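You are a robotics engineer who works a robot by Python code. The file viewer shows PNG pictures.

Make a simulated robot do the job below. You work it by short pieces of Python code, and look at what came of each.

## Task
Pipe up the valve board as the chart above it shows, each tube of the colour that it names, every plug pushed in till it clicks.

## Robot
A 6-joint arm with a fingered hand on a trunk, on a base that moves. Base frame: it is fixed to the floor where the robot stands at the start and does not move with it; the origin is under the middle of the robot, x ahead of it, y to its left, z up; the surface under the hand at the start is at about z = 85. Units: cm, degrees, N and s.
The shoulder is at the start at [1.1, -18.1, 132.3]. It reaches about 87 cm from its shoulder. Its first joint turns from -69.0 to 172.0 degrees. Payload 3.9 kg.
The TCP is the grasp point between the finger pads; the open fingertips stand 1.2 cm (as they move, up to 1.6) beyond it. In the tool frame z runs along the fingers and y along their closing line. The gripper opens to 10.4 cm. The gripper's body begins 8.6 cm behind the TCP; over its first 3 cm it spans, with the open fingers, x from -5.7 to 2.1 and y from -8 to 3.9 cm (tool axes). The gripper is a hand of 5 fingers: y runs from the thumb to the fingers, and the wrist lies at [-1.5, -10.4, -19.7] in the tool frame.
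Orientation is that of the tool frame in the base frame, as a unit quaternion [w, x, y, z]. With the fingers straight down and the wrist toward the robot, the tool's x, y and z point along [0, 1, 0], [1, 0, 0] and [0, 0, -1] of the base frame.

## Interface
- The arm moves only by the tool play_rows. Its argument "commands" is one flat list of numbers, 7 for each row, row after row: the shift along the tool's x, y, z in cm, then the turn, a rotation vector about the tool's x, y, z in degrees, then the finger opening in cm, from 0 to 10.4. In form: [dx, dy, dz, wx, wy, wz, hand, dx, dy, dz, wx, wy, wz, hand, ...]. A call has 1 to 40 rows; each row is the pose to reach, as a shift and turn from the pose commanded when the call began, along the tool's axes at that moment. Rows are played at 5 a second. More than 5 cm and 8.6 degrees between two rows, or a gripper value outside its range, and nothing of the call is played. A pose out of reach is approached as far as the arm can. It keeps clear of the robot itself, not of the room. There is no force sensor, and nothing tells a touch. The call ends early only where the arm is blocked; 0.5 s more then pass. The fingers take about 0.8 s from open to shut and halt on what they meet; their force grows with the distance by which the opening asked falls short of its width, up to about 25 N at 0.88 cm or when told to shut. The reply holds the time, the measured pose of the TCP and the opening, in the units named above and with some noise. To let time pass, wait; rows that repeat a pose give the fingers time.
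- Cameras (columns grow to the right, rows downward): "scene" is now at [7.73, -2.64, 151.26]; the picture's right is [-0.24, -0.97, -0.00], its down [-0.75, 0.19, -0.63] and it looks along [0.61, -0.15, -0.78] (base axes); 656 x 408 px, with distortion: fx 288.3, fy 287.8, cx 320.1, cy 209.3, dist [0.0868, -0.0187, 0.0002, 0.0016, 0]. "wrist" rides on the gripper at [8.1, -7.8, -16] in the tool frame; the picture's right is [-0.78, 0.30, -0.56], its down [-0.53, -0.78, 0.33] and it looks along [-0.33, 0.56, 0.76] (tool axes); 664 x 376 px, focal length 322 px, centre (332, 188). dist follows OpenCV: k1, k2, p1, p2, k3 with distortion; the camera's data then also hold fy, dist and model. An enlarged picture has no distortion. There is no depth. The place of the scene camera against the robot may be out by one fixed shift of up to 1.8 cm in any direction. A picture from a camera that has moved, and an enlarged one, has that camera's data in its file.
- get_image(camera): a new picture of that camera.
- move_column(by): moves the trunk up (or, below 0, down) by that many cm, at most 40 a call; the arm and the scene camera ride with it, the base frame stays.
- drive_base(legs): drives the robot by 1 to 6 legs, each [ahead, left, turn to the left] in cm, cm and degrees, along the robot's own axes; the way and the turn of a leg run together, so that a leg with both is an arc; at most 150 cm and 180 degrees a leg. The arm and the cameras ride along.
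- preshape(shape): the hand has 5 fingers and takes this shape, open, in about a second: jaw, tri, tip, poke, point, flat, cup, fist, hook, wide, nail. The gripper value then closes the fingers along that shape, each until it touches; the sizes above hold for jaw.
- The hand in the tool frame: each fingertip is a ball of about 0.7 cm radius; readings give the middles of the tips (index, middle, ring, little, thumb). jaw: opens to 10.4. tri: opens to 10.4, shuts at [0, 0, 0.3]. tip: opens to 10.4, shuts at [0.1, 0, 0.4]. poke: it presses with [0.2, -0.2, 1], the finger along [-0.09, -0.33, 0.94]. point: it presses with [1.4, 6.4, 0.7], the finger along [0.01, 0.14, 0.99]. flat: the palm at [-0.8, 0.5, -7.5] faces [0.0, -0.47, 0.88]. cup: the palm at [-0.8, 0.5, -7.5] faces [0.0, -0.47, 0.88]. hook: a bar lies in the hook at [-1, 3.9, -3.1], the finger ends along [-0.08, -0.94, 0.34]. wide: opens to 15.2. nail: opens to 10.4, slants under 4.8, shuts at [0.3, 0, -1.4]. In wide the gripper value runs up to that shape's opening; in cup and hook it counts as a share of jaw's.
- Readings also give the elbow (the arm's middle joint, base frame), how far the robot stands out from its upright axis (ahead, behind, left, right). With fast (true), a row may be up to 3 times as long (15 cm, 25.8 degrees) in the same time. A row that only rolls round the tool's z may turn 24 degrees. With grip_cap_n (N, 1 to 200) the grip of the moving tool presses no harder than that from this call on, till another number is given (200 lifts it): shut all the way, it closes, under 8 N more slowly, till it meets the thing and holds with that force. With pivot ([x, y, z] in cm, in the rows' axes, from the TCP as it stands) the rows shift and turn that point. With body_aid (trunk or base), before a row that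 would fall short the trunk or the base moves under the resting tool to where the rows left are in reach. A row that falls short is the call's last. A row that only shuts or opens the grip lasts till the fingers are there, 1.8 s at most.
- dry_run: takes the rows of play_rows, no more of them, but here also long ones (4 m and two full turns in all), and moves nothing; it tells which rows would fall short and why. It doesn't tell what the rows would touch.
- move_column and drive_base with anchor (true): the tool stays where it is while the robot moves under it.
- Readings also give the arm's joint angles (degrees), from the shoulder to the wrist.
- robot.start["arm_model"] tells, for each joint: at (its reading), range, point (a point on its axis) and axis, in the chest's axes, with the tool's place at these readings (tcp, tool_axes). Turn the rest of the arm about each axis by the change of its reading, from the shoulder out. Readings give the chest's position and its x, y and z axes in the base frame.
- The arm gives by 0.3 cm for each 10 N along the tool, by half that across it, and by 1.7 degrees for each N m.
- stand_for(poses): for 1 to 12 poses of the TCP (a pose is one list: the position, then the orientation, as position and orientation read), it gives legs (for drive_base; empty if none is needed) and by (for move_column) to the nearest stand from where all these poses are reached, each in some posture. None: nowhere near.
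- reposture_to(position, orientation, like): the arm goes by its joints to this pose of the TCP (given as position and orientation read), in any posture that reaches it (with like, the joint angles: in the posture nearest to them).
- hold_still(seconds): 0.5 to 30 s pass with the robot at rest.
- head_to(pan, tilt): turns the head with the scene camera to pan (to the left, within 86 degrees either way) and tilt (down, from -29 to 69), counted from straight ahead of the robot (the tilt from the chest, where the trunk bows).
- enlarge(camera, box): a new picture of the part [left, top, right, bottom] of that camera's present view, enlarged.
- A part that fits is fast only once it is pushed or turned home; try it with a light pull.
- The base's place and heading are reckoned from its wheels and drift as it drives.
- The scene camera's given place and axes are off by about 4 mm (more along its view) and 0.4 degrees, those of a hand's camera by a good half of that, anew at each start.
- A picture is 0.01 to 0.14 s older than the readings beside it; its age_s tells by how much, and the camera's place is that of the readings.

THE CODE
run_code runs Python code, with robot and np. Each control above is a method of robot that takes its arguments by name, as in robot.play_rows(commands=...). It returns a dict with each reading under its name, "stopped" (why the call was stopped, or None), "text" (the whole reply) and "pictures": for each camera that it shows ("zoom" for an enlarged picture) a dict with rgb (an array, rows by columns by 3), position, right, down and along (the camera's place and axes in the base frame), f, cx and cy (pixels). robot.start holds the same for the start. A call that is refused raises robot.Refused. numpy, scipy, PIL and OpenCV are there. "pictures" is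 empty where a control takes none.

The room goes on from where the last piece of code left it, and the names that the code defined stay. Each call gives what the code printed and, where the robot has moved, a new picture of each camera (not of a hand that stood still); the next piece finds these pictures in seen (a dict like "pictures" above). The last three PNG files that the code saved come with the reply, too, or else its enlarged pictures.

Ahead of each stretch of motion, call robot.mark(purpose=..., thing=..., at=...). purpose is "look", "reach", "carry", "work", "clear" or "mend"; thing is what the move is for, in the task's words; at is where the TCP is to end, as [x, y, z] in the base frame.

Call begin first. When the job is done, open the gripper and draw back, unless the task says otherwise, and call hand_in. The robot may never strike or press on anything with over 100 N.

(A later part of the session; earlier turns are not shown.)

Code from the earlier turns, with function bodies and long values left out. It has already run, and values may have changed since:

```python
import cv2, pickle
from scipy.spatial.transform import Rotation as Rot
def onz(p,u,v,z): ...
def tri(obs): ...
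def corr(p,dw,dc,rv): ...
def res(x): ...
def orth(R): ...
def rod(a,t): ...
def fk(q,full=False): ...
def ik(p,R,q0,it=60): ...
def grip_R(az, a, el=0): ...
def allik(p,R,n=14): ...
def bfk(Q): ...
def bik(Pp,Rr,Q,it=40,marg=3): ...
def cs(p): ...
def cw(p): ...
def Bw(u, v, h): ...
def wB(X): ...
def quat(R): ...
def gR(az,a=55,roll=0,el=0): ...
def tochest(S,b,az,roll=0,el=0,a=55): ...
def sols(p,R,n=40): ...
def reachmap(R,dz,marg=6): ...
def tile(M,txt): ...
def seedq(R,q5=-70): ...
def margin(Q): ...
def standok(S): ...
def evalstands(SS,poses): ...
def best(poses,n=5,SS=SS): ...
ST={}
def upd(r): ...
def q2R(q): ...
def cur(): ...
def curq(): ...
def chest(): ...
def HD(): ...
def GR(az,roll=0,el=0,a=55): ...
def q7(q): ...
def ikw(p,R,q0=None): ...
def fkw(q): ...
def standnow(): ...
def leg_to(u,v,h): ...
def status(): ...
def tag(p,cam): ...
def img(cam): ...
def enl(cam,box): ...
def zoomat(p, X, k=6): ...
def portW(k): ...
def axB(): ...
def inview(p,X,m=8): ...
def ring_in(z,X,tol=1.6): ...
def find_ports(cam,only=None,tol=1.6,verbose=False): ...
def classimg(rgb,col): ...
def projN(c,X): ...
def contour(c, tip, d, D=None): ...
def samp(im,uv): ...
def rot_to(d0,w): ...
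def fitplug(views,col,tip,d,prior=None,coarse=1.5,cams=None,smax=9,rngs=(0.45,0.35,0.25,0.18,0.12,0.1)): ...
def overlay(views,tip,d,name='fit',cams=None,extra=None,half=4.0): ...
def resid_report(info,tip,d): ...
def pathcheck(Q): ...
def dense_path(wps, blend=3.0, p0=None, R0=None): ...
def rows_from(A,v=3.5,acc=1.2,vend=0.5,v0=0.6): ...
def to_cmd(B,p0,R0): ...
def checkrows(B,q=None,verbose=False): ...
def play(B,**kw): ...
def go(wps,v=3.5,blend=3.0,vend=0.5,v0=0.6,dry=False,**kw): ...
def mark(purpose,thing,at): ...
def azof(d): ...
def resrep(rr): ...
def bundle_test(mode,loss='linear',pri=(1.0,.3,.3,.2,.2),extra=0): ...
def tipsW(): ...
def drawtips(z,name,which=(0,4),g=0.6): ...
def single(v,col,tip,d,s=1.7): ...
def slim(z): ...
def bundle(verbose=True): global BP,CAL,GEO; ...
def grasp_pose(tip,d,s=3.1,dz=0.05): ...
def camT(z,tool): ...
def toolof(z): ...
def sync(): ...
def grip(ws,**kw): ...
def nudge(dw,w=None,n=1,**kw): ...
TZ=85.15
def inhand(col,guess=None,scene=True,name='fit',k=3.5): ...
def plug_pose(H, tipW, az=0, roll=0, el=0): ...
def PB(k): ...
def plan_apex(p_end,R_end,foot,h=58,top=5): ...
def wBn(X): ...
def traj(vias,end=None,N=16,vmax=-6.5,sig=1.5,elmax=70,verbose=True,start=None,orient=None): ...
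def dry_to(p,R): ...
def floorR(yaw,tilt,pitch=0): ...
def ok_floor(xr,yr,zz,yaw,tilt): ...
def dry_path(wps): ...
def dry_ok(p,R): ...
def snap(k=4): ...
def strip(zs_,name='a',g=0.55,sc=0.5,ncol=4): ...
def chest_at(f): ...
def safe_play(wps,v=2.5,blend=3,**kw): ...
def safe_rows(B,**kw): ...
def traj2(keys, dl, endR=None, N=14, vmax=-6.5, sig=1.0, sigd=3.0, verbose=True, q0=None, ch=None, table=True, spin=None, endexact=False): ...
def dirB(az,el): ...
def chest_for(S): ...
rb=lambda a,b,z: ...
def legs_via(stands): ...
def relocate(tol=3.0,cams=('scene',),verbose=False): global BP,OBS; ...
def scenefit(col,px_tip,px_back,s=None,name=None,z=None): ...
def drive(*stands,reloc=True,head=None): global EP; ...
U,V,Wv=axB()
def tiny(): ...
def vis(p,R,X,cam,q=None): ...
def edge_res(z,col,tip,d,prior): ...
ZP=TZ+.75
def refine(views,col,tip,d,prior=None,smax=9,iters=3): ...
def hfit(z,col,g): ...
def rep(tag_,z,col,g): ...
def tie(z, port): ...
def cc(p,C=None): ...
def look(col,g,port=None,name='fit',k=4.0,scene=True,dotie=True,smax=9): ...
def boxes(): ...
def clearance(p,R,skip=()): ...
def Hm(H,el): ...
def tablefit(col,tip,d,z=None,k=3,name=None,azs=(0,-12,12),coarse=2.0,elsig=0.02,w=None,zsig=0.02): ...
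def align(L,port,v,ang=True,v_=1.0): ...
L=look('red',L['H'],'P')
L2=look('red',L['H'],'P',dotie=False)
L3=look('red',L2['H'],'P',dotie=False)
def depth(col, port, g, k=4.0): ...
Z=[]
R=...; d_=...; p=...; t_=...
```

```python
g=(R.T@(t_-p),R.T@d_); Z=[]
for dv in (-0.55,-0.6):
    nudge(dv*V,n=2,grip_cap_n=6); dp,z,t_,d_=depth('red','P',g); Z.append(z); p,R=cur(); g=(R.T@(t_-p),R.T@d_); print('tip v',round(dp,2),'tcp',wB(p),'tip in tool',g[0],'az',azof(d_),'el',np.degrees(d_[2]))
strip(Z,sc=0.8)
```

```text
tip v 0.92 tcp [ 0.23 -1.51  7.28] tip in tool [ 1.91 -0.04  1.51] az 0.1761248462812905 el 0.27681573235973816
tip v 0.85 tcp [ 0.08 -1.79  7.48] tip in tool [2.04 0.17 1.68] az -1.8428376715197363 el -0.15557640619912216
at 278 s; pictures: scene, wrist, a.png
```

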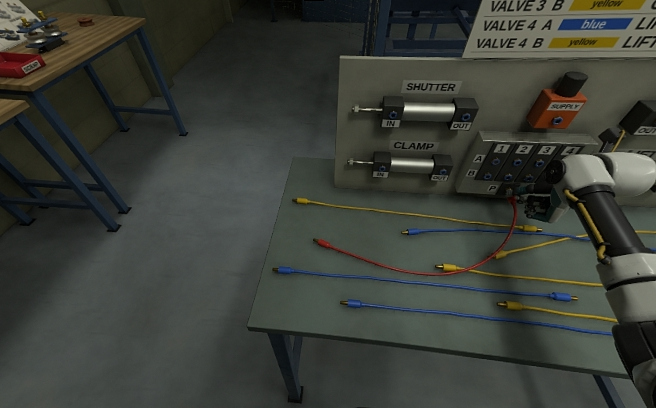

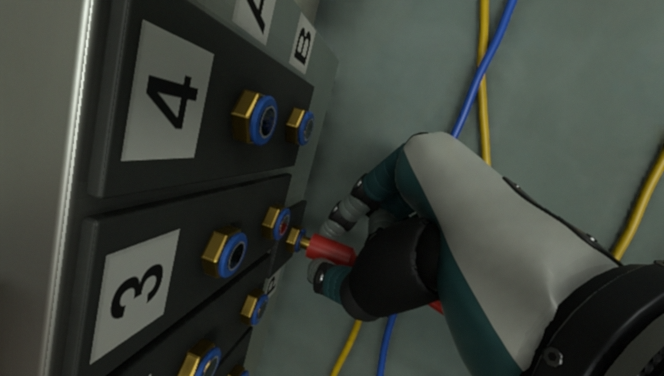

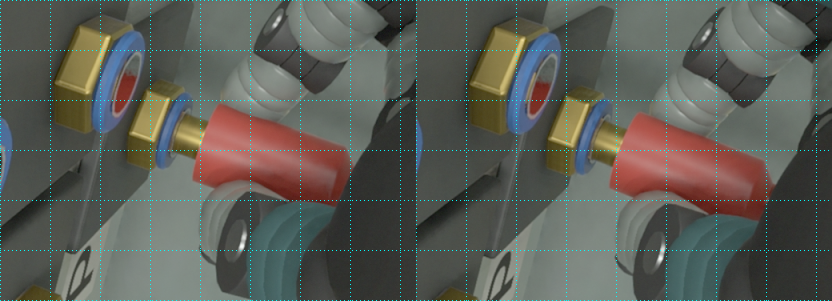

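```python
Z=[]
nudge(-0.6*V,n=2); dp,z,t_,d_=depth('red','P',g); Z.append(z); p,R=cur(); g=(R.T@(t_-p),R.T@d_); print('tip v',round(dp,2),'tcp',wB(p),'(commanded about -2.51) tip in tool',g[0],'az',azof(d_),'el',np.degrees(d_[2]))
Z.append(zoomat(img('scene'),portW('P')-1.5*V,6)); Z[1]['rgb']=cv2.resize(Z[1]['rgb'][110:298,162:494],(664,376))
strip(Z,sc=0.8)
```

```text
tip v 0.09 tcp [ 0.09 -2.5   7.48] (commanded about -2.51) tip in tool [2.   0.11 1.66] az -1.0621603787651626 el 1.239584702633086
at 279 s; pictures: scene, wrist, a.png
```

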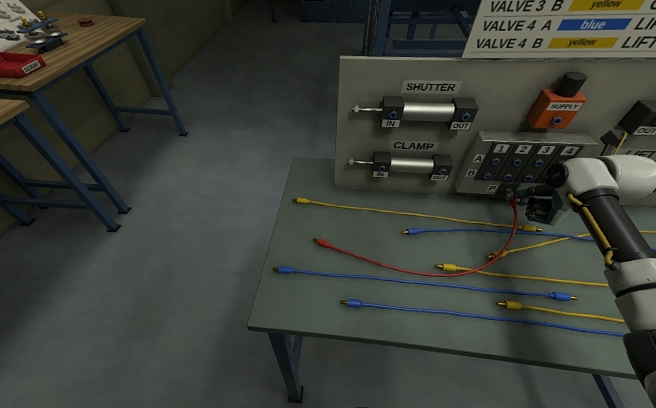

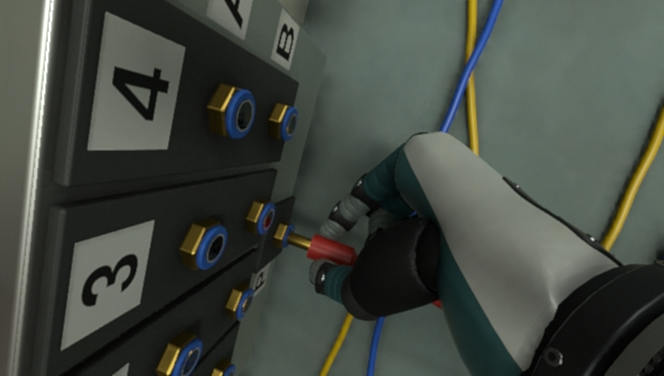

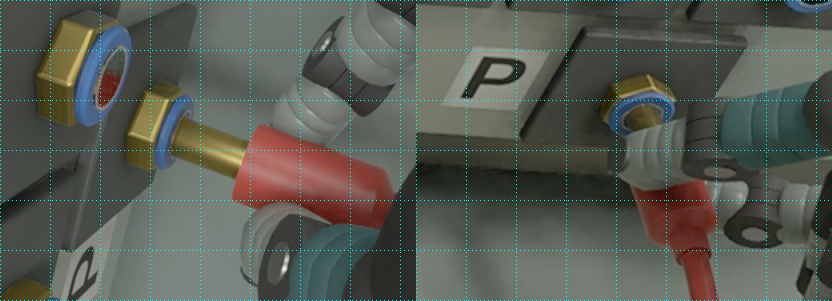

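```python
nudge(0.35*V,n=2,grip_cap_n=14); grip([0],grip_cap_n=25)
L=look('red',g,'P',dotie=False); c=cc(L['views'][0]); a_=projN(c,np.array([portW('P'),portW('P')-3*V])); print('axis slope in picture',np.degrees(np.arctan2(*(a_[1]-a_[0])[::-1])), 'tcp',wB(cur()[0]))
a_=projN(c,np.array([L['tip'],L['tip']-3*L['d']])); print('plug slope',np.degrees(np.arctan2(*(a_[1]-a_[0])[::-1])))
```

```text
t 280.5 tool tip [ 1.61 -0.08  1.54] s 1.93 out 0.15 a 56.5 yaw -8.1 pts [51, 22] | rel port [-0.14  0.11  0.03] az 7.3 el 7.4 ties []
axis slope in picture 19.394588017384795 tcp [ 0.25 -2.08  7.41]
plug slope 9.680068628254856
at 281 s; pictures: scene, wrist, fit.png
```

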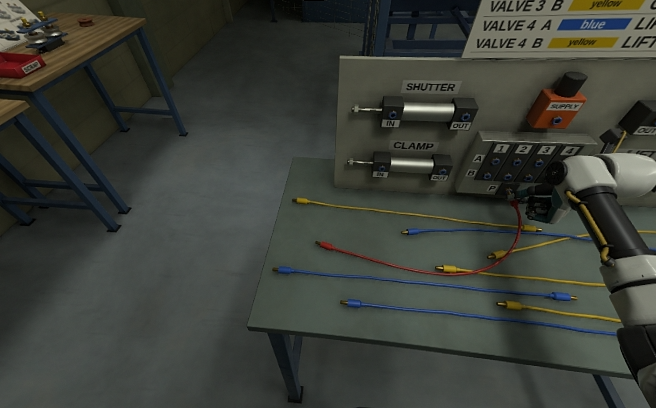

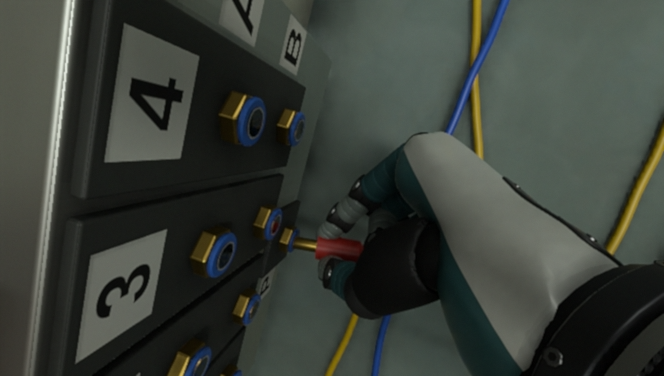

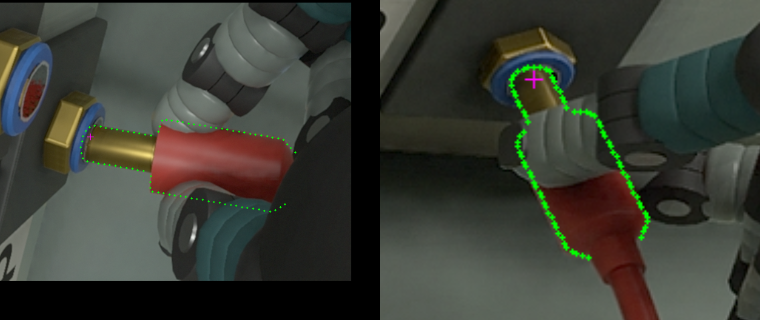

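```python
pe,Re=align(L,'P',-0.3); p,R=cur(); Re=Rot.from_matrix([R,Re]).mean([1,2]).as_matrix(); pe=portW('P')-0.3*V-Re@L['H'][0]
go([(pe,Re)],v=1.0,vend=0.25)
L=look('red',L['H'],'P',dotie=False)
```

```text
4 rows; err uvh [-0.04 -0.19  0.02] ang 0.5 w 0.24 tcp [ 0.17 -2.68  7.59]
t 281.8 tool tip [ 1.39 -0.1   1.31] s 1.36 out 0.88 a 86.8 yaw -0.0 pts [0, 0] | rel port [-0.17 -0.57  0.26] az -25.0 el 18.6 ties []
at 283 s; pictures: scene, wrist, fit.png
```

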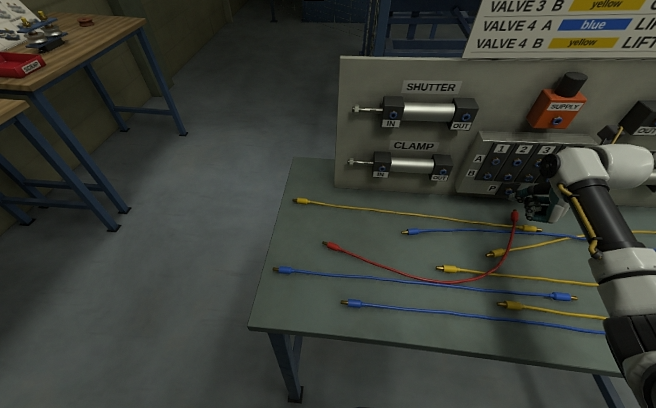

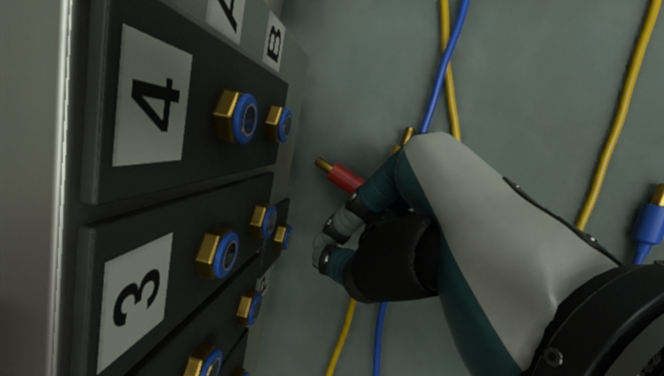

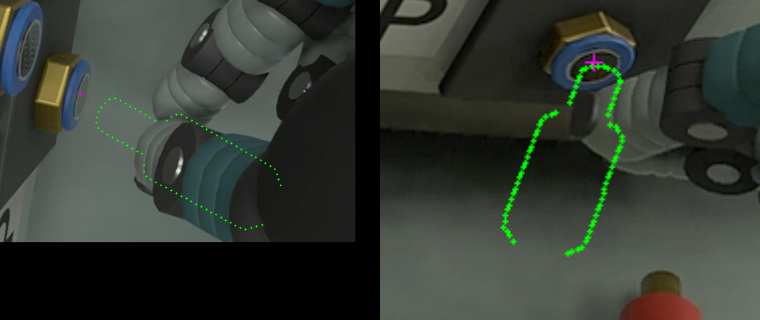

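```python
s=img('scene'); t0_=onz(cc(s),514,210,ZP); d0_=t0_-onz(cc(s),513,224,ZP+0.3); d0_[2]=0; d0_/=np.linalg.norm(d0_); print(wB(t0_),azof(d0_))
mark('mend','red tube plug',t0_-3*d0_)
p,R=cur(); go([(p-3*V,R,2.6),(t0_-3*d0_-2.0*V+[0,0,4.5],GR(-18),2.6)],v=2.5,blend=2)
FT,FD,_=tablefit('red',t0_,d0_,elsig=0.15,name='fit')
```

```text
[4.17 0.09 0.75] -21.344992663755978
12 rows; err uvh [ 0.08 -0.19 -0.14] ang 0.18 w 2.48 tcp [ 3.15 -4.9   5.11]
plug [4.44 0.29 0.58] az -20.5 el -6.3 score 0.88
at 285 s; pictures: scene, wrist, fit.png
```

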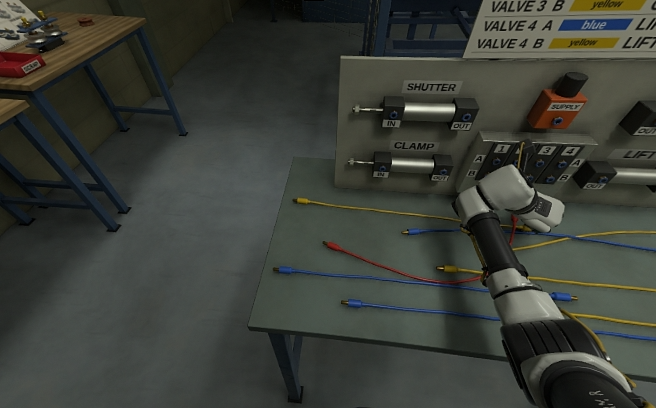

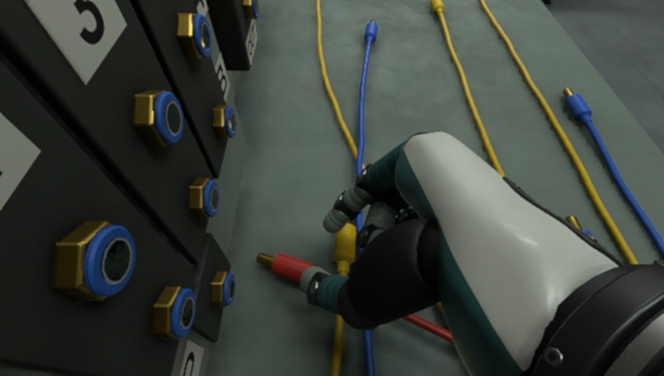

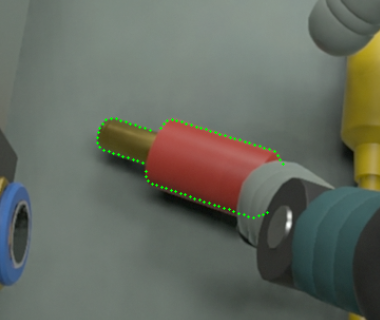

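```python
SG=3.15; Gp=FT-SG*FD
for az_,a_ in ((-16,55),(-12,55),(-12,53),(-8,54),(-8,52)):
    Rg=GR(az_,a=a_); tcp=Gp-0.34*Rg[:,2]; tcp[2]=TZ+1.1; cl=clearance(tcp,Rg,('table',)); print(az_,a_,cl)
    if cl[0][0]>=0.7: break
go([(tcp+[0,0,1.8],Rg,2.6)],v=1.5,vend=0.3); FT,FD,_=tablefit('red',FT,FD,elsig=0.15); Gp=FT-SG*FD; tcp=Gp-0.34*Rg[:,2]; tcp[2]=TZ+1.02
go([(tcp,Rg,2.6)],v=0.7,vend=0.2)
FT,FD,_=tablefit('red',FT,FD,elsig=0.15,name='fit'); p,R=cur(); print('mid in tool',R.T@(FT-SG*FD-p),'dir',R.T@FD,tipsW()[[0,4],2]-TZ)
```

```text
-16 55 [(1.3, 'port1A', 'cam'), (2.3, 'manifold', 'cam')]
3 rows; err uvh [ 0.19 -0.05 -0.02] ang 0.32 w 2.48 tcp [ 3.48 -2.88  2.88]
plug [4.46 0.29 0.54] az -20.9 el -7.7 score 0.75
3 rows; err uvh [ 0.05 -0.22  0.09] ang 0.32 w 2.48 tcp [ 3.34 -3.04  1.11]
plug [4.57 0.32 0.56] az -20.7 el -7.1 score 0.94
mid in tool [0.12 0.02 0.32] dir [0.74 0.09 0.67] [0.84 0.9 ]
at 288 s; pictures: scene, wrist, fit.png
```

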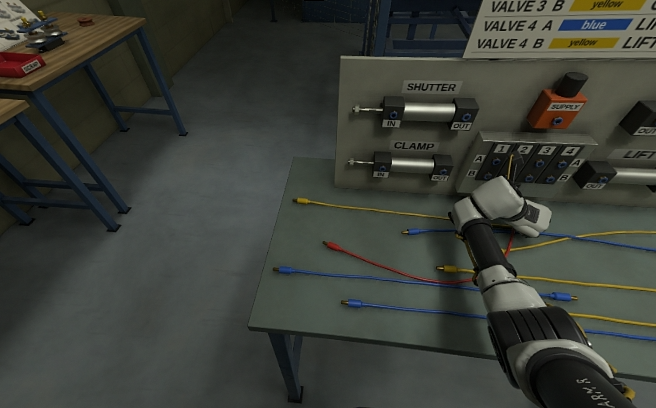

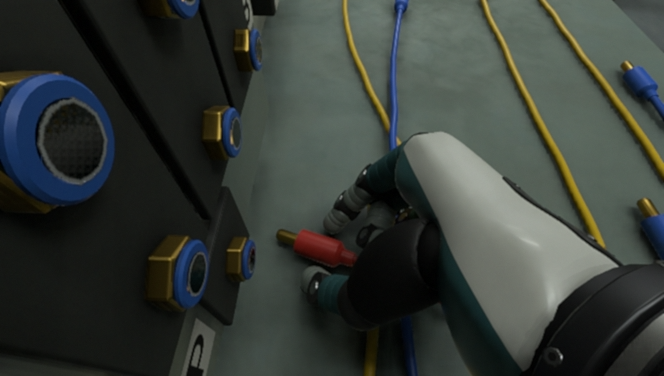

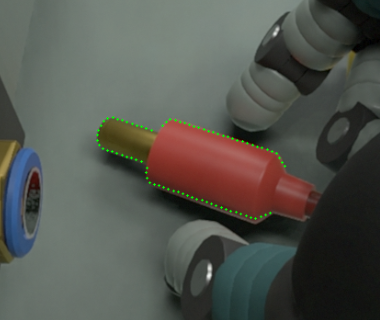

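```python
r=grip([0],grip_cap_n=5); mark('carry','red tube plug',portW('P'))
g=(np.array([0.1,0,0.35])+SG*np.array([.75,0.05,.66]),np.array([.75,0.05,.66]))
nudge(np.array([0,0,0.8])-0.8*V,n=2,grip_cap_n=9); nudge(np.array([0,0,0.6])-0.8*V,n=2,grip_cap_n=16); grip([0],grip_cap_n=25)
z=snap(); tl,dl,sc_=rep('25N',z,'red',g); assert sc_>0.5; sync()
H=(tl,Rot.from_euler('y',5,degrees=True).apply(dl)); pe,Re=plug_pose(H,portW('P')-0.9*V,roll=38); p,R=cur()
go([((p+pe)/2-1.0*V+[0,0,0.5],(Rot.from_matrix([R,Re]).mean()).as_matrix()),(pe,Re)],v=2.6,vend=0.3)
L=look('red',H,'P')
```

```text
25N t 291.7 tip [2.68 0.08 2.04] s 3.07 out -0.41 a 49.5 yaw 3.4 sc 0.77 w 0.71
10 rows; err uvh [0.13 0.06 0.03] ang 0.31 w 0.7 tcp [ 0.29 -4.2   7.25]
t 294.1 tool tip [2.69 0.2  2.2 ] s 3.2 out -0.13 a 52.3 yaw 2.0 pts [65, 30] | rel port [-0.01 -0.71 -0.21] az 2.2 el -1.1 ties [([-0.02, 0.04], 1), ([-0.07, -0.03], 3)]
at 294 s; pictures: scene, wrist, fit.png
```

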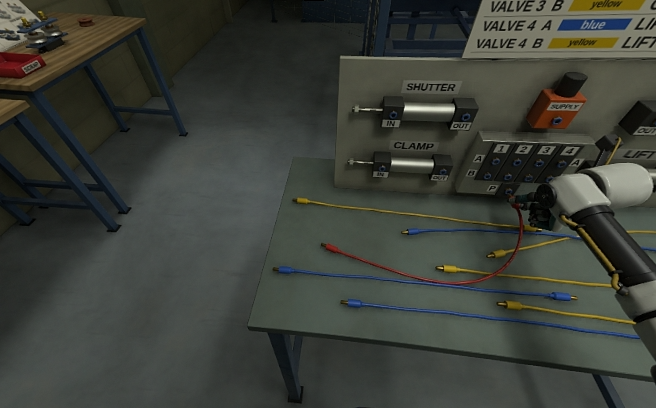

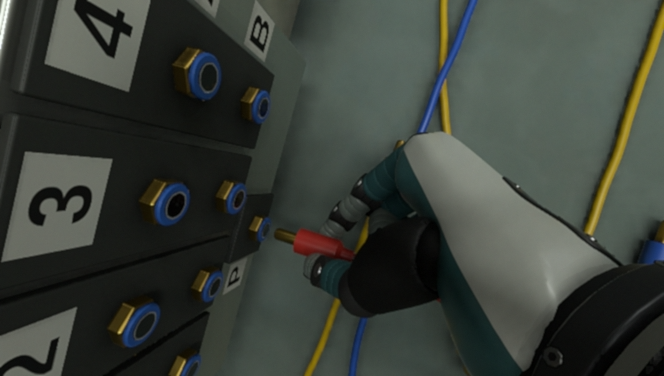

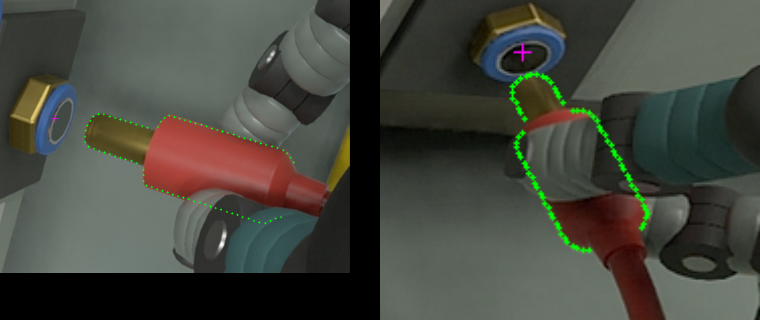

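```python
mark('work','red tube plug into P',cur()[0]+2.2*V)
pe,Re=align(L,'P',-0.35); go([(pe,Re)],v=0.8,vend=0.2); L=look('red',L['H'],'P',name=None,dotie=False)
p0_,R0_=cur(); cmd=0; g=L['H']; Z=[]
def step(dv,lat=np.zeros(3),n=2,col='red',port='P',name=None,**kw):
    global cmd,g
    nudge(dv*V+lat,n=n,**kw); cmd+=dv; L=look(col,g,port,name=name,dotie=False); g=L['H']; p,R=cur()
    print('   give',round(cmd-(p-p0_)@V,2),'lat',np.round([(p-p0_)@U,(p-p0_)[2]],2),'turn',np.degrees(Rot.from_matrix(R@R0_.T).as_rotvec()).round(1)); Z.append(L['views'][0]); return L
L=step(1.1,-L['rel'][0]*U-L['rel'][2]*Wv,n=3,name='fit')
```

```text
2 rows; err uvh [ 0.12 -0.12  0.08] ang 0.67 w 0.69 tcp [ 0.12 -3.95  7.42]
t 295.0 tool tip [ 2.55 -0.1   2.33] s 3.16 out 0.06 a 52.3 yaw -3.7 pts [63, 19] | rel port [-0.36 -0.55  0.17] az 5.0 el 3.7 ties []
t 296.2 tool tip [ 2.31 -0.53  2.23] s 2.96 out 0.1 a 51.8 yaw -11.4 pts [60, 32] | rel port [-0.25  0.02  0.13] az 11.6 el 7.7 ties []
   give 0.26 lat [ 0.49 -0.23] turn [-0.   0.2  0.1]
at 296 s; pictures: scene, wrist, fit.png
```

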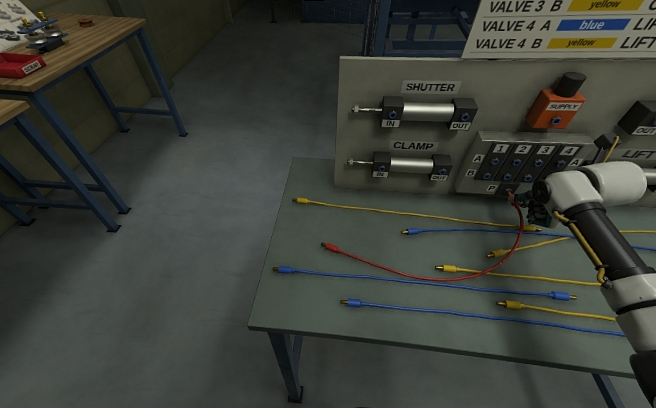

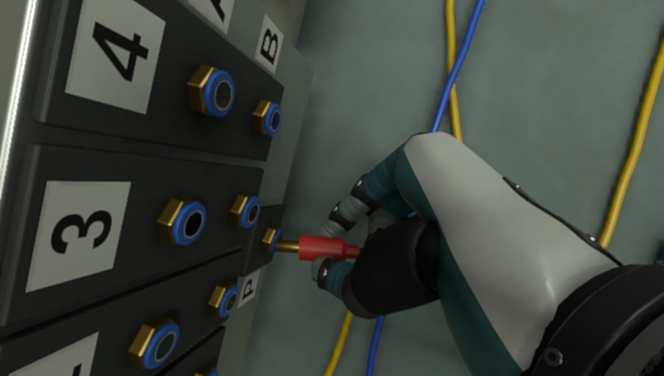

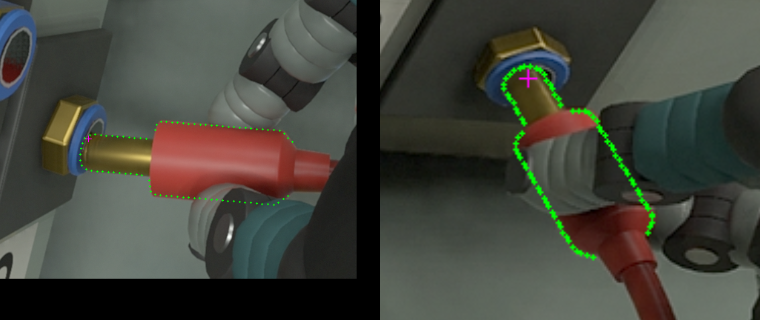

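```python
nudge(-0.7*V,n=2); L=look('red',g,'P',name=None)
pe,Re=align(L,'P',-0.35); go([(pe,Re)],v=0.8,vend=0.2); L=look('red',L['H'],'P',name='fit')
```

```text
t 297.1 tool tip [2.7  0.02 2.26] s 3.23 out -0.08 a 52.6 yaw -1.2 pts [55, 30] | rel port [ 0.09  0.02 -0.01] az 3.0 el 2.4 ties [([0.04, 0.07], 1), ([-0.07, -0.05], 3)]
3 rows; err uvh [ 0.15 -0.09  0.06] ang 0.19 w 0.65 tcp [ 0.17 -3.95  7.46]
t 298.2 tool tip [2.63 0.41 2.22] s 3.19 out 0.0 a 53.9 yaw 4.6 pts [59, 28] | rel port [ 0.44 -0.34 -0.1 ] az -5.7 el -2.6 ties [([-0.16, -0.03], 1), ([-0.08, -0.04], 3)]
at 299 s; pictures: scene, wrist, fit.png
```

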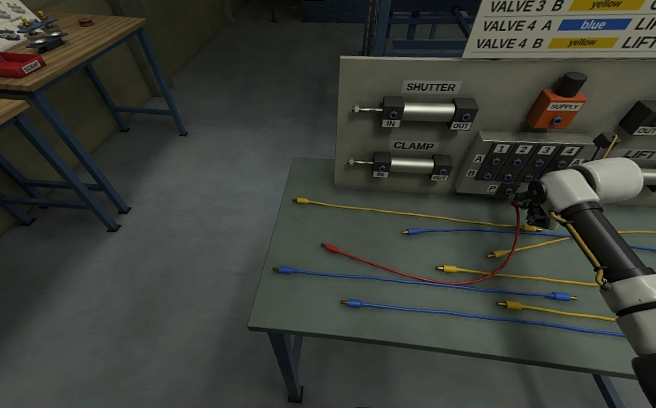

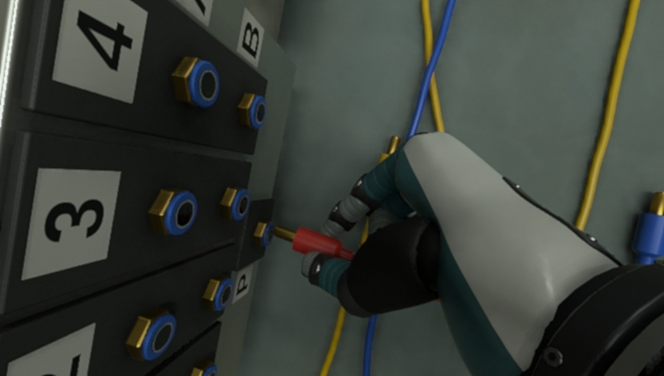

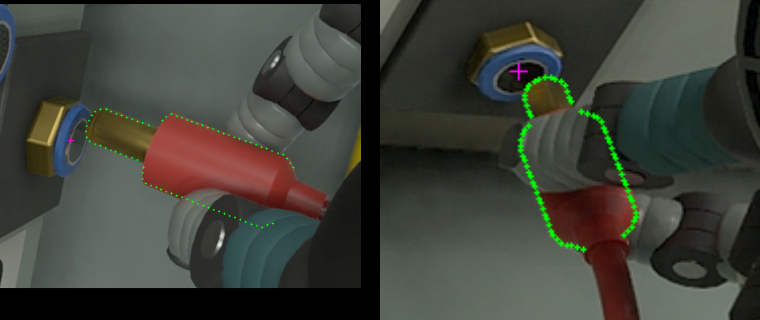

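```python
def enter(L,col,port,maxit=6,tol=0.13):
    for it in range(maxit):
        rel=L['rel']; lat=np.hypot(rel[0],rel[2]); corr_=-rel[0]*U-rel[2]*Wv
        if min(L['good'])<8 or len(L['good'])<2: print('poor fit'); return L,False
        if rel[1]>0.3 and lat<0.22: return L,True
        if lat<tol and rel[1]>-0.55: nudge(corr_+(0.5-rel[1])*V,n=2)
        elif rel[1]>-0.2 and lat>0.22: nudge(corr_*0.5+(-0.3-rel[1])*V,n=1)
        elif rel[1]>-0.2: nudge(corr_+0.25*V,n=1)
        else: nudge(corr_*0.85+(-0.24-rel[1])*V,n=1 if rel[1]>-0.8 else 2)
        L=look(col,L['H'],port,name='fit',dotie=rel[1]<-0.45)
    return L,False
L,ok=enter(L,'red','P'); print(ok)
```

```text
t 299.5 tool tip [2.75 0.19 2.22] s 3.26 out -0.02 a 54.6 yaw 1.1 pts [58, 26] | rel port [-0.14 -0.24  0.02] az -3.3 el 0.1 ties []
t 301.8 tool tip [ 2.36 -0.81  2.08] s 2.97 out 0.0 a 52.8 yaw -15.7 pts [69, 31] | rel port [-0.9  -0.55  0.46] az 11.1 el 8.8 ties []
t 303.2 tool tip [ 2.6  -0.19  2.28] s 3.16 out 0.14 a 55.3 yaw -9.1 pts [49, 28] | rel port [ 0.36 -0.09 -0.05] az 4.5 el 6.8 ties [([-0.09, 0.15], 2), ([-0.09, -0.04], 3)]
t 303.9 tool tip [2.82 0.25 2.12] s 3.27 out -0.05 a 56.3 yaw 2.7 pts [59, 22] | rel port [ 0.72  0.05 -0.3 ] az -5.6 el 0.3 ties []
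t 305.1 tool tip [2.92 0.27 1.98] s 3.27 out -0.22 a 56.3 yaw 4.9 pts [65, 19] | rel port [ 0.32 -0.5  -0.05] az -7.4 el -1.0 ties []
t 305.7 tool tip [2.68 0.37 2.26] s 3.25 out -0.03 a 53.2 yaw 3.4 pts [56, 13] | rel port [-0.05 -0.24 -0.37] az -4.2 el -2.5 ties [([-0.05, 0.08], 1), ([-0.04, -0.05], 3)]
False
at 306 s; pictures: scene, wrist, fit.png
```

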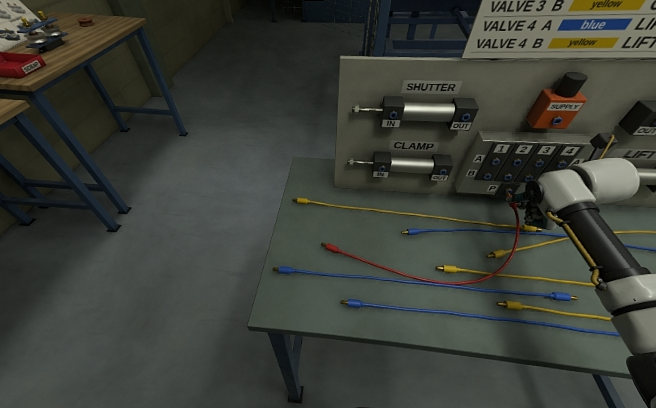

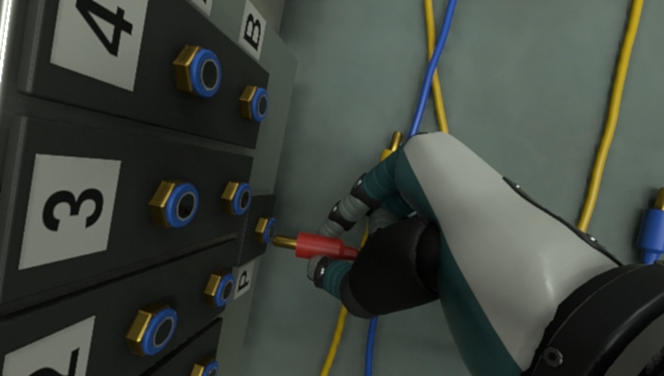

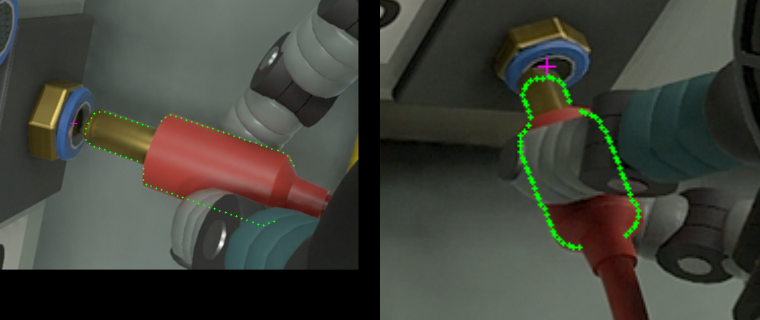

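```python
def quick(z,col='red'):
    # stem tip pixel in a snap
    br,sl=classimg(z['rgb'],col); m=(sl>0.6); ys,xs_=np.nonzero(m[:,:330]); 
    if len(xs_)<50: return None
    x0=xs_.min(); sel=xs_<x0+45; return int(x0),int(ys[sel].mean())
out=[];Z=[]
for i in range(5):
    upd(robot.hold_still(seconds=0.5)); z=snap(); Z.append(z); out.append((ST['clock'],quick(z),ST['fingertips'][0],ST['fingertips'][4]))
for o in out: print(o)
strip(Z,sc=0.45,ncol=5)
```

```text
(307.6, (158, 202), [0.19, 1.04, 0.38], [0.01, -1.35, 0.33])
(308.4, (157, 201), [0.19, 1.04, 0.38], [0.01, -1.35, 0.33])
(309.0, (157, 201), [0.19, 1.04, 0.38], [0.01, -1.35, 0.33])
(309.5, (157, 201), [0.19, 1.04, 0.38], [0.01, -1.35, 0.33])
(310.0, (157, 201), [0.19, 1.04, 0.38], [0.01, -1.35, 0.33])
at 310 s; pictures: scene, wrist, a.png
```

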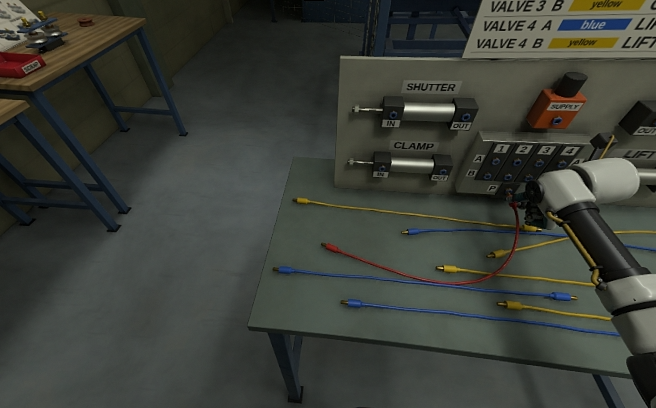

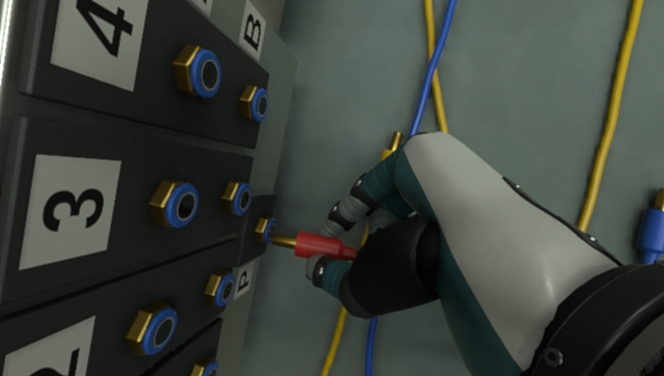

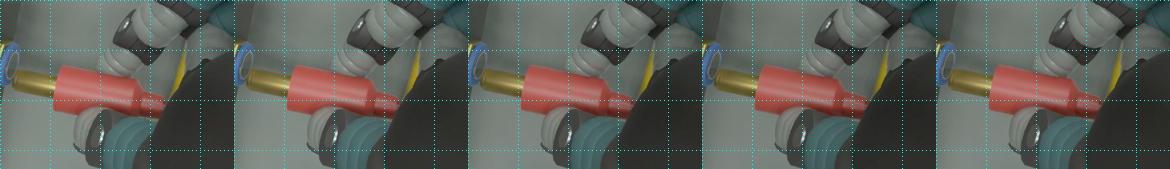

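```python
import inspect, time
status()
```

```text
t 310.0 tcp B [-0.14 -3.89  7.28] q [ 14.9  51.1  80.5  38.6 -71.  125.9] w 0.68 stand [-41.82 -70.48  17.83 127.16]
at 310 s; pictures: none, as the robot has not moved
```

```python
L=look('red',L['H'],'P')
s=img('scene'); w=img('wrist')
from PIL import Image
Image.fromarray(s['rgb']).resize((1312,816)).save('s.png'); Image.fromarray(w['rgb']).resize((1328,752)).save('w.png')
```

```text
t 310.0 tool tip [ 2.71 -0.24  2.05] s 3.14 out -0.08 a 55.8 yaw -6.4 pts [65, 31] | rel port [-0.41 -0.34  0.15] az 2.0 el 5.6 ties [([-0.04, 0.08], 1), ([-0.05, -0.04], 3)]
at 310 s; pictures: fit.png, s.png, w.png
```

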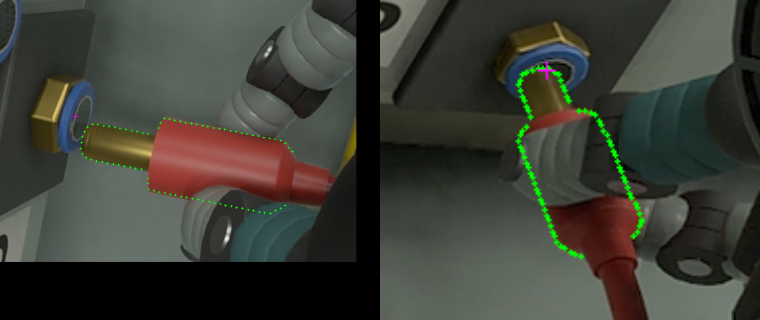

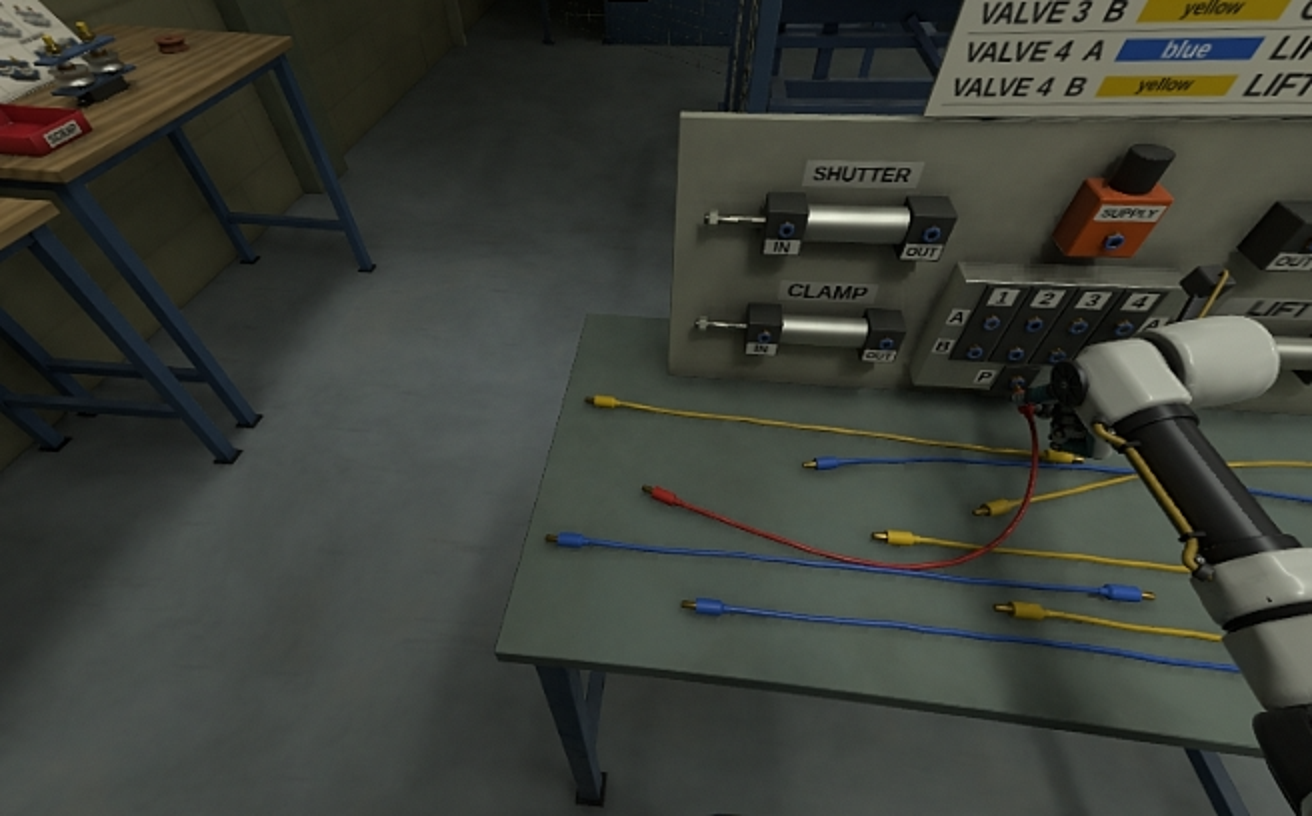

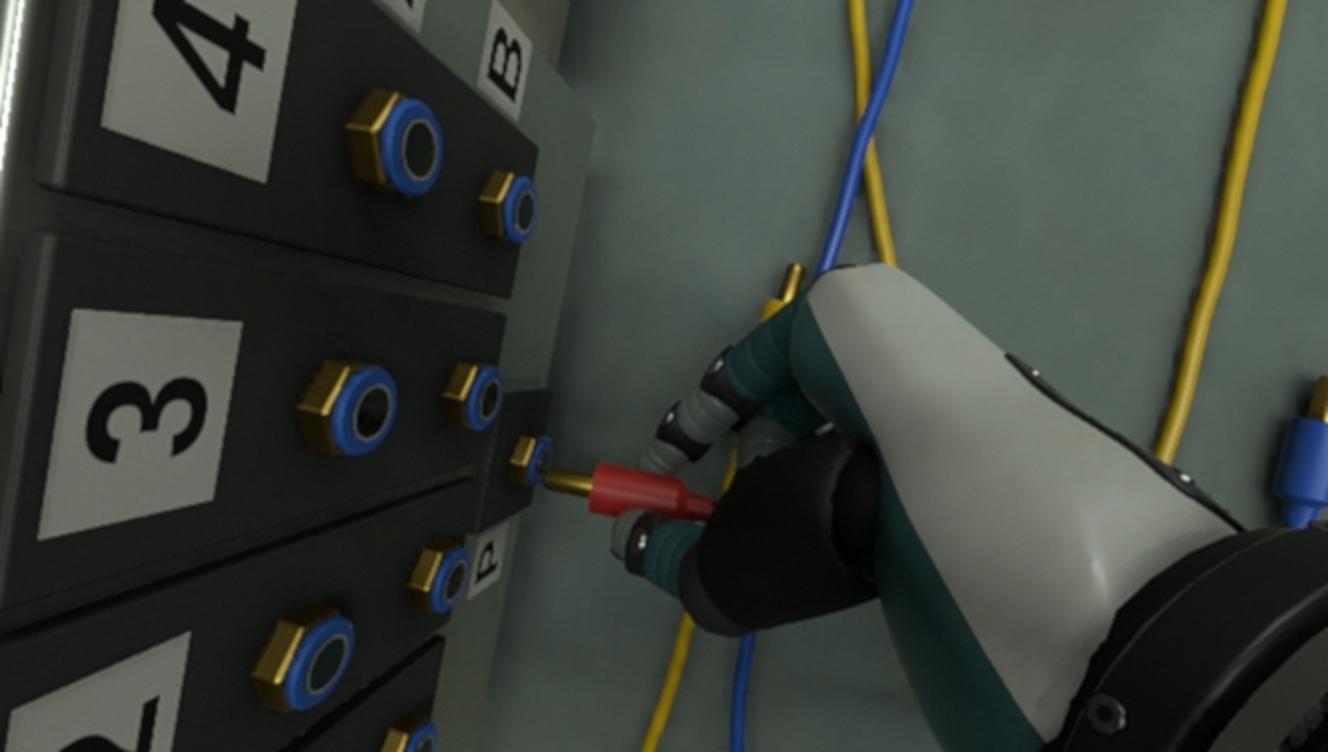

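```python
U,V,Wv=axB()
pn,Rn=align(L,'P',-0.35)
mark('carry','red tube plug to port P',pn)
go([(pn,Rn,0)],v=0.5,v0=0.3,vend=0.2)
upd(robot.hold_still(seconds=0.5))
L=look('red',L['H'],'P')
```

```text
7 rows; err uvh [ 0.35 -0.09  0.01] ang 0.36 w 0.7 tcp [ 0.34 -3.84  7.45]
t 312.4 tool tip [ 2.49 -0.64  1.95] s 2.97 out -0.05 a 55.5 yaw -11.6 pts [67, 26] | rel port [-0.23 -0.42  0.18] az 4.0 el 3.0 ties [([-0.08, 0.02], 2), ([-0.07, -0.04], 2)]
at 313 s; pictures: scene, wrist, fit.png
```

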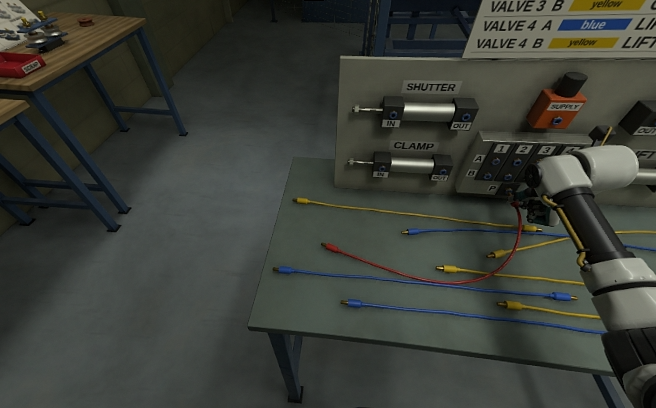

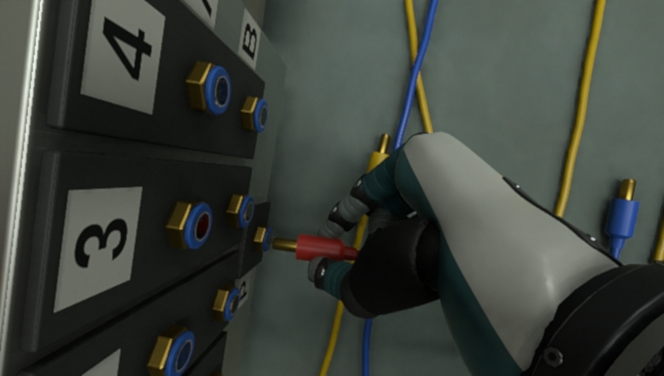

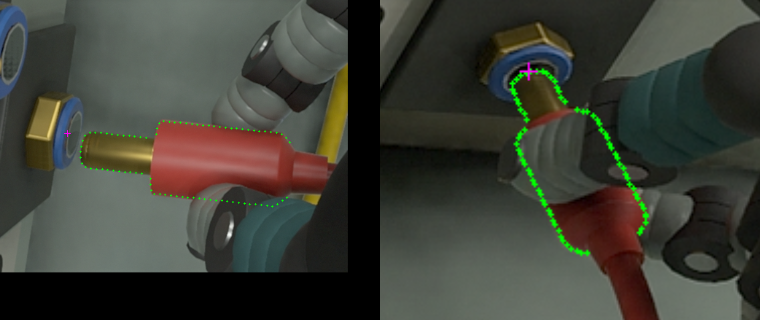

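```python
rel=L['rel']
nudge(-rel[0]*U-rel[2]*Wv+0.1*V,n=2)
upd(robot.hold_still(seconds=0.5))
L=look('red',L['H'],'P'); status()
```

```text
t 314.9 tool tip [2.96 0.31 2.14] s 3.4 out -0.07 a 57.0 yaw 2.7 pts [57, 26] | rel port [ 0.84 -0.14 -0.36] az -8.4 el -4.5 ties [([0.06, 0.14], 1), ([-0.08, -0.04], 2)]
t 314.9 tcp B [ 0.31 -3.73  7.37] q [ 21.9  48.5  75.2  36.1 -79.  123. ] w 0.66 stand [-41.82 -70.48  17.83 127.16]
at 315 s; pictures: scene, wrist, fit.png
```

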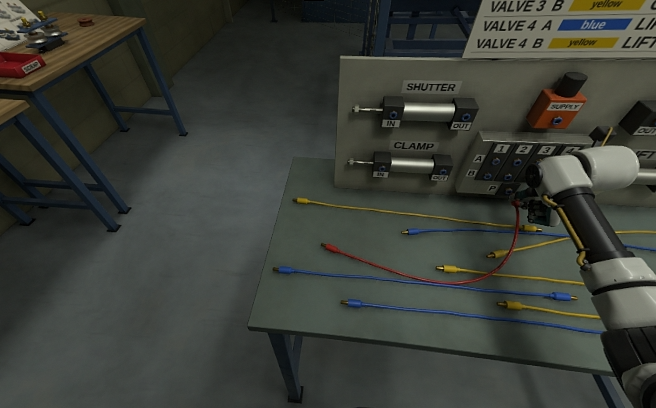

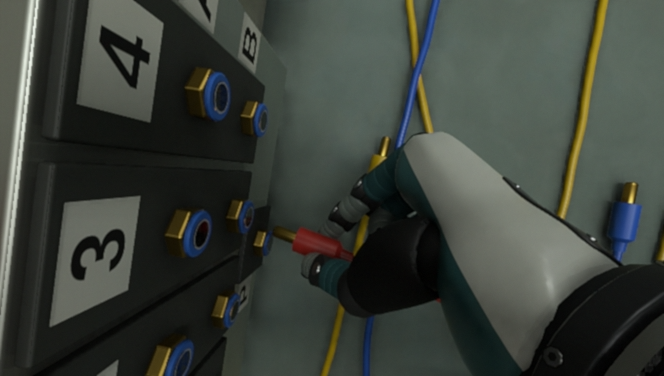

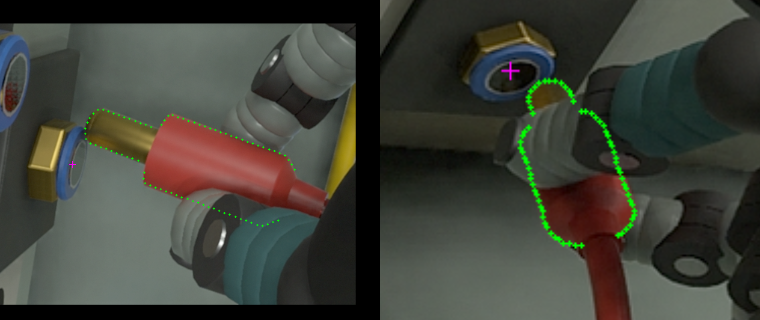

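```python
L=look('red',L['H'],'P'); 
r=robot.get_image(camera='wrist'); print(r['text'][:1500])
```

```text
t 314.9 tool tip [2.96 0.31 2.13] s 3.4 out -0.07 a 57.1 yaw 2.7 pts [57, 25] | rel port [ 0.85 -0.14 -0.35] az -8.4 el -4.4 ties [([0.06, 0.14], 1), ([-0.09, -0.04], 2)]
taken
at 315 s; pictures: fit.png
```

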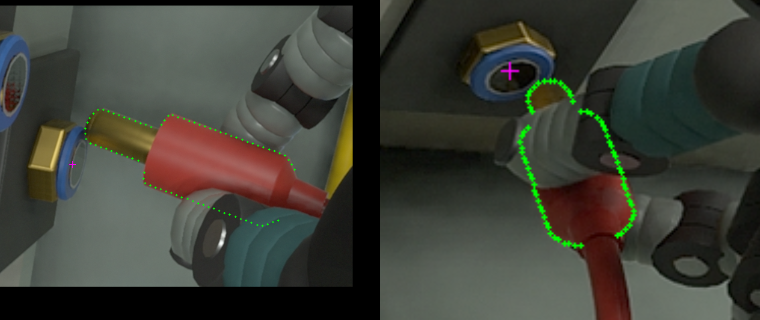

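```python
p,R=cur()
pn,Rn=align(L,'P',-0.4)
go([(p-0.25*V,R,0),(pn-0.05*V,Rn,0)],v=0.5,v0=0.3,vend=0.15,blend=0.3)
upd(robot.hold_still(seconds=0.5))
L=look('red',L['H'],'P'); status()
```

```text
11 rows; err uvh [ 0.18  0.16 -0.01] ang 0.47 w 0.65 tcp [ 0.17 -3.94  7.43]
t 318.2 tool tip [ 2.68 -0.19  2.01] s 3.09 out -0.02 a 57.0 yaw -6.4 pts [63, 30] | rel port [-0.52 -0.62  0.24] az 7.6 el 5.4 ties [([-0.08, 0.14], 1), ([-0.04, -0.05], 3)]
t 318.2 tcp B [-0.08 -3.95  7.43] q [ 16.   52.7  78.2  43.7 -70.8 117. ] w 0.65 stand [-41.82 -70.48  17.83 127.16]
at 319 s; pictures: scene, wrist, fit.png
```

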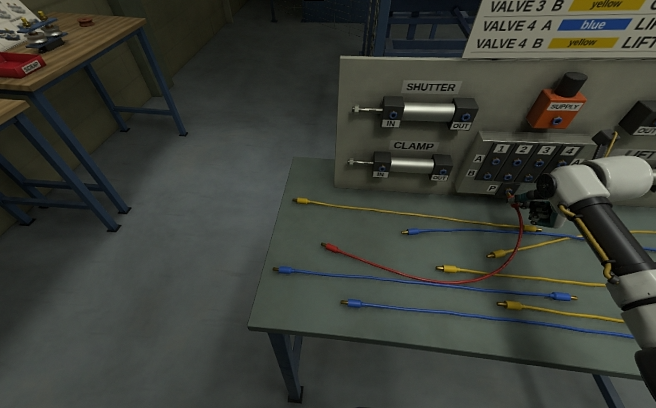

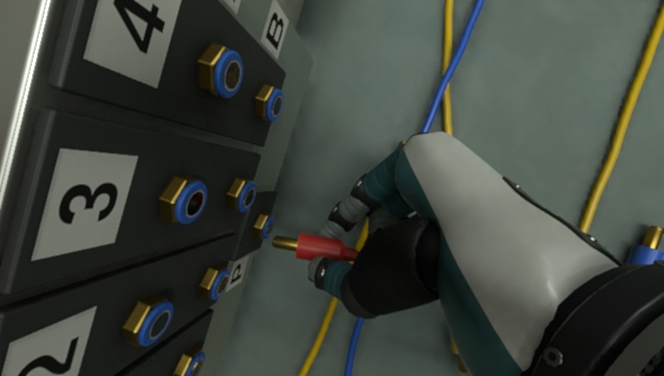

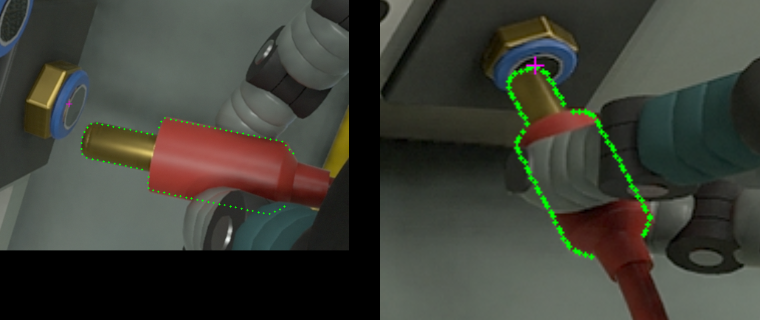

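```python
g=L['H']
def q_(tag):
    z=snap(); tl,dl,sc=rep(tag,z,'red',g); return z
Z=[]
for i in range(3):
    upd(robot.hold_still(seconds=0.5)); Z.append(q_('hold'))
for i in range(3):
    r=grip([0]); Z.append(q_('row')); 
print(r['text'])
strip(Z)
```

```text
hold t 319.6 tip [ 2.77 -0.67  1.52] s 2.93 out -0.62 a 54.3 yaw -6.9 sc 0.75 w 0.62
hold t 320.1 tip [ 2.83 -0.59  1.53] s 2.97 out -0.61 a 54.8 yaw -5.5 sc 0.75 w 0.62
hold t 320.8 tip [ 2.83 -0.59  1.53] s 2.97 out -0.61 a 54.8 yaw -5.5 sc 0.75 w 0.62
row t 321.2 tip [ 2.91 -0.41  1.56] s 3.03 out -0.61 a 55.5 yaw -2.6 sc 0.75 w 0.62
row t 322.1 tip [ 2.92 -0.39  1.54] s 3.04 out -0.61 a 55.7 yaw -2.1 sc 0.75 w 0.64
row t 322.4 tip [ 2.92 -0.39  1.55] s 3.04 out -0.61 a 55.7 yaw -2.1 sc 0.74 w 0.64
clock: 322.4
position: [69.53, -19.66, 92.59]
orientation: [-0.344, 0.908, 0.028, 0.239]
grip_width: 0.64
shape: tip
fingertips: [[0.19, 1.04, 0.38], [-0.92, -0.18, -5.92], [-2.52, -0.39, -6.64], [-3.65, -0.53, -7.02], [0.08, -1.26, 0.31]]
joint angles: [16.0, 52.7, 0.0, 78.2, 43.7, -70.8, 117.0]
elbow: [26.13, -26.33, 108.75]
joints allow a turn about the tool's z of: [50.0, -70.0]
trunk travel left (down, up): [-37.4, 8.3]
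robot x, y, heading: [-4.33, 7.49, 29.9]
stands out: [52.2, 31.3, 28.4, 67.2]
chest position: [-6.01, 5.8, 127.16]
chest axes: [[0.8666, 0.4987, -0.0199], [-0.4987, 0.8668, 0.0043], [0.0194, 0.0062, 0.9998]]
head pan, tilt: [-12.1, 46.0]
at 322 s; pictures: scene, wrist, a.png
```

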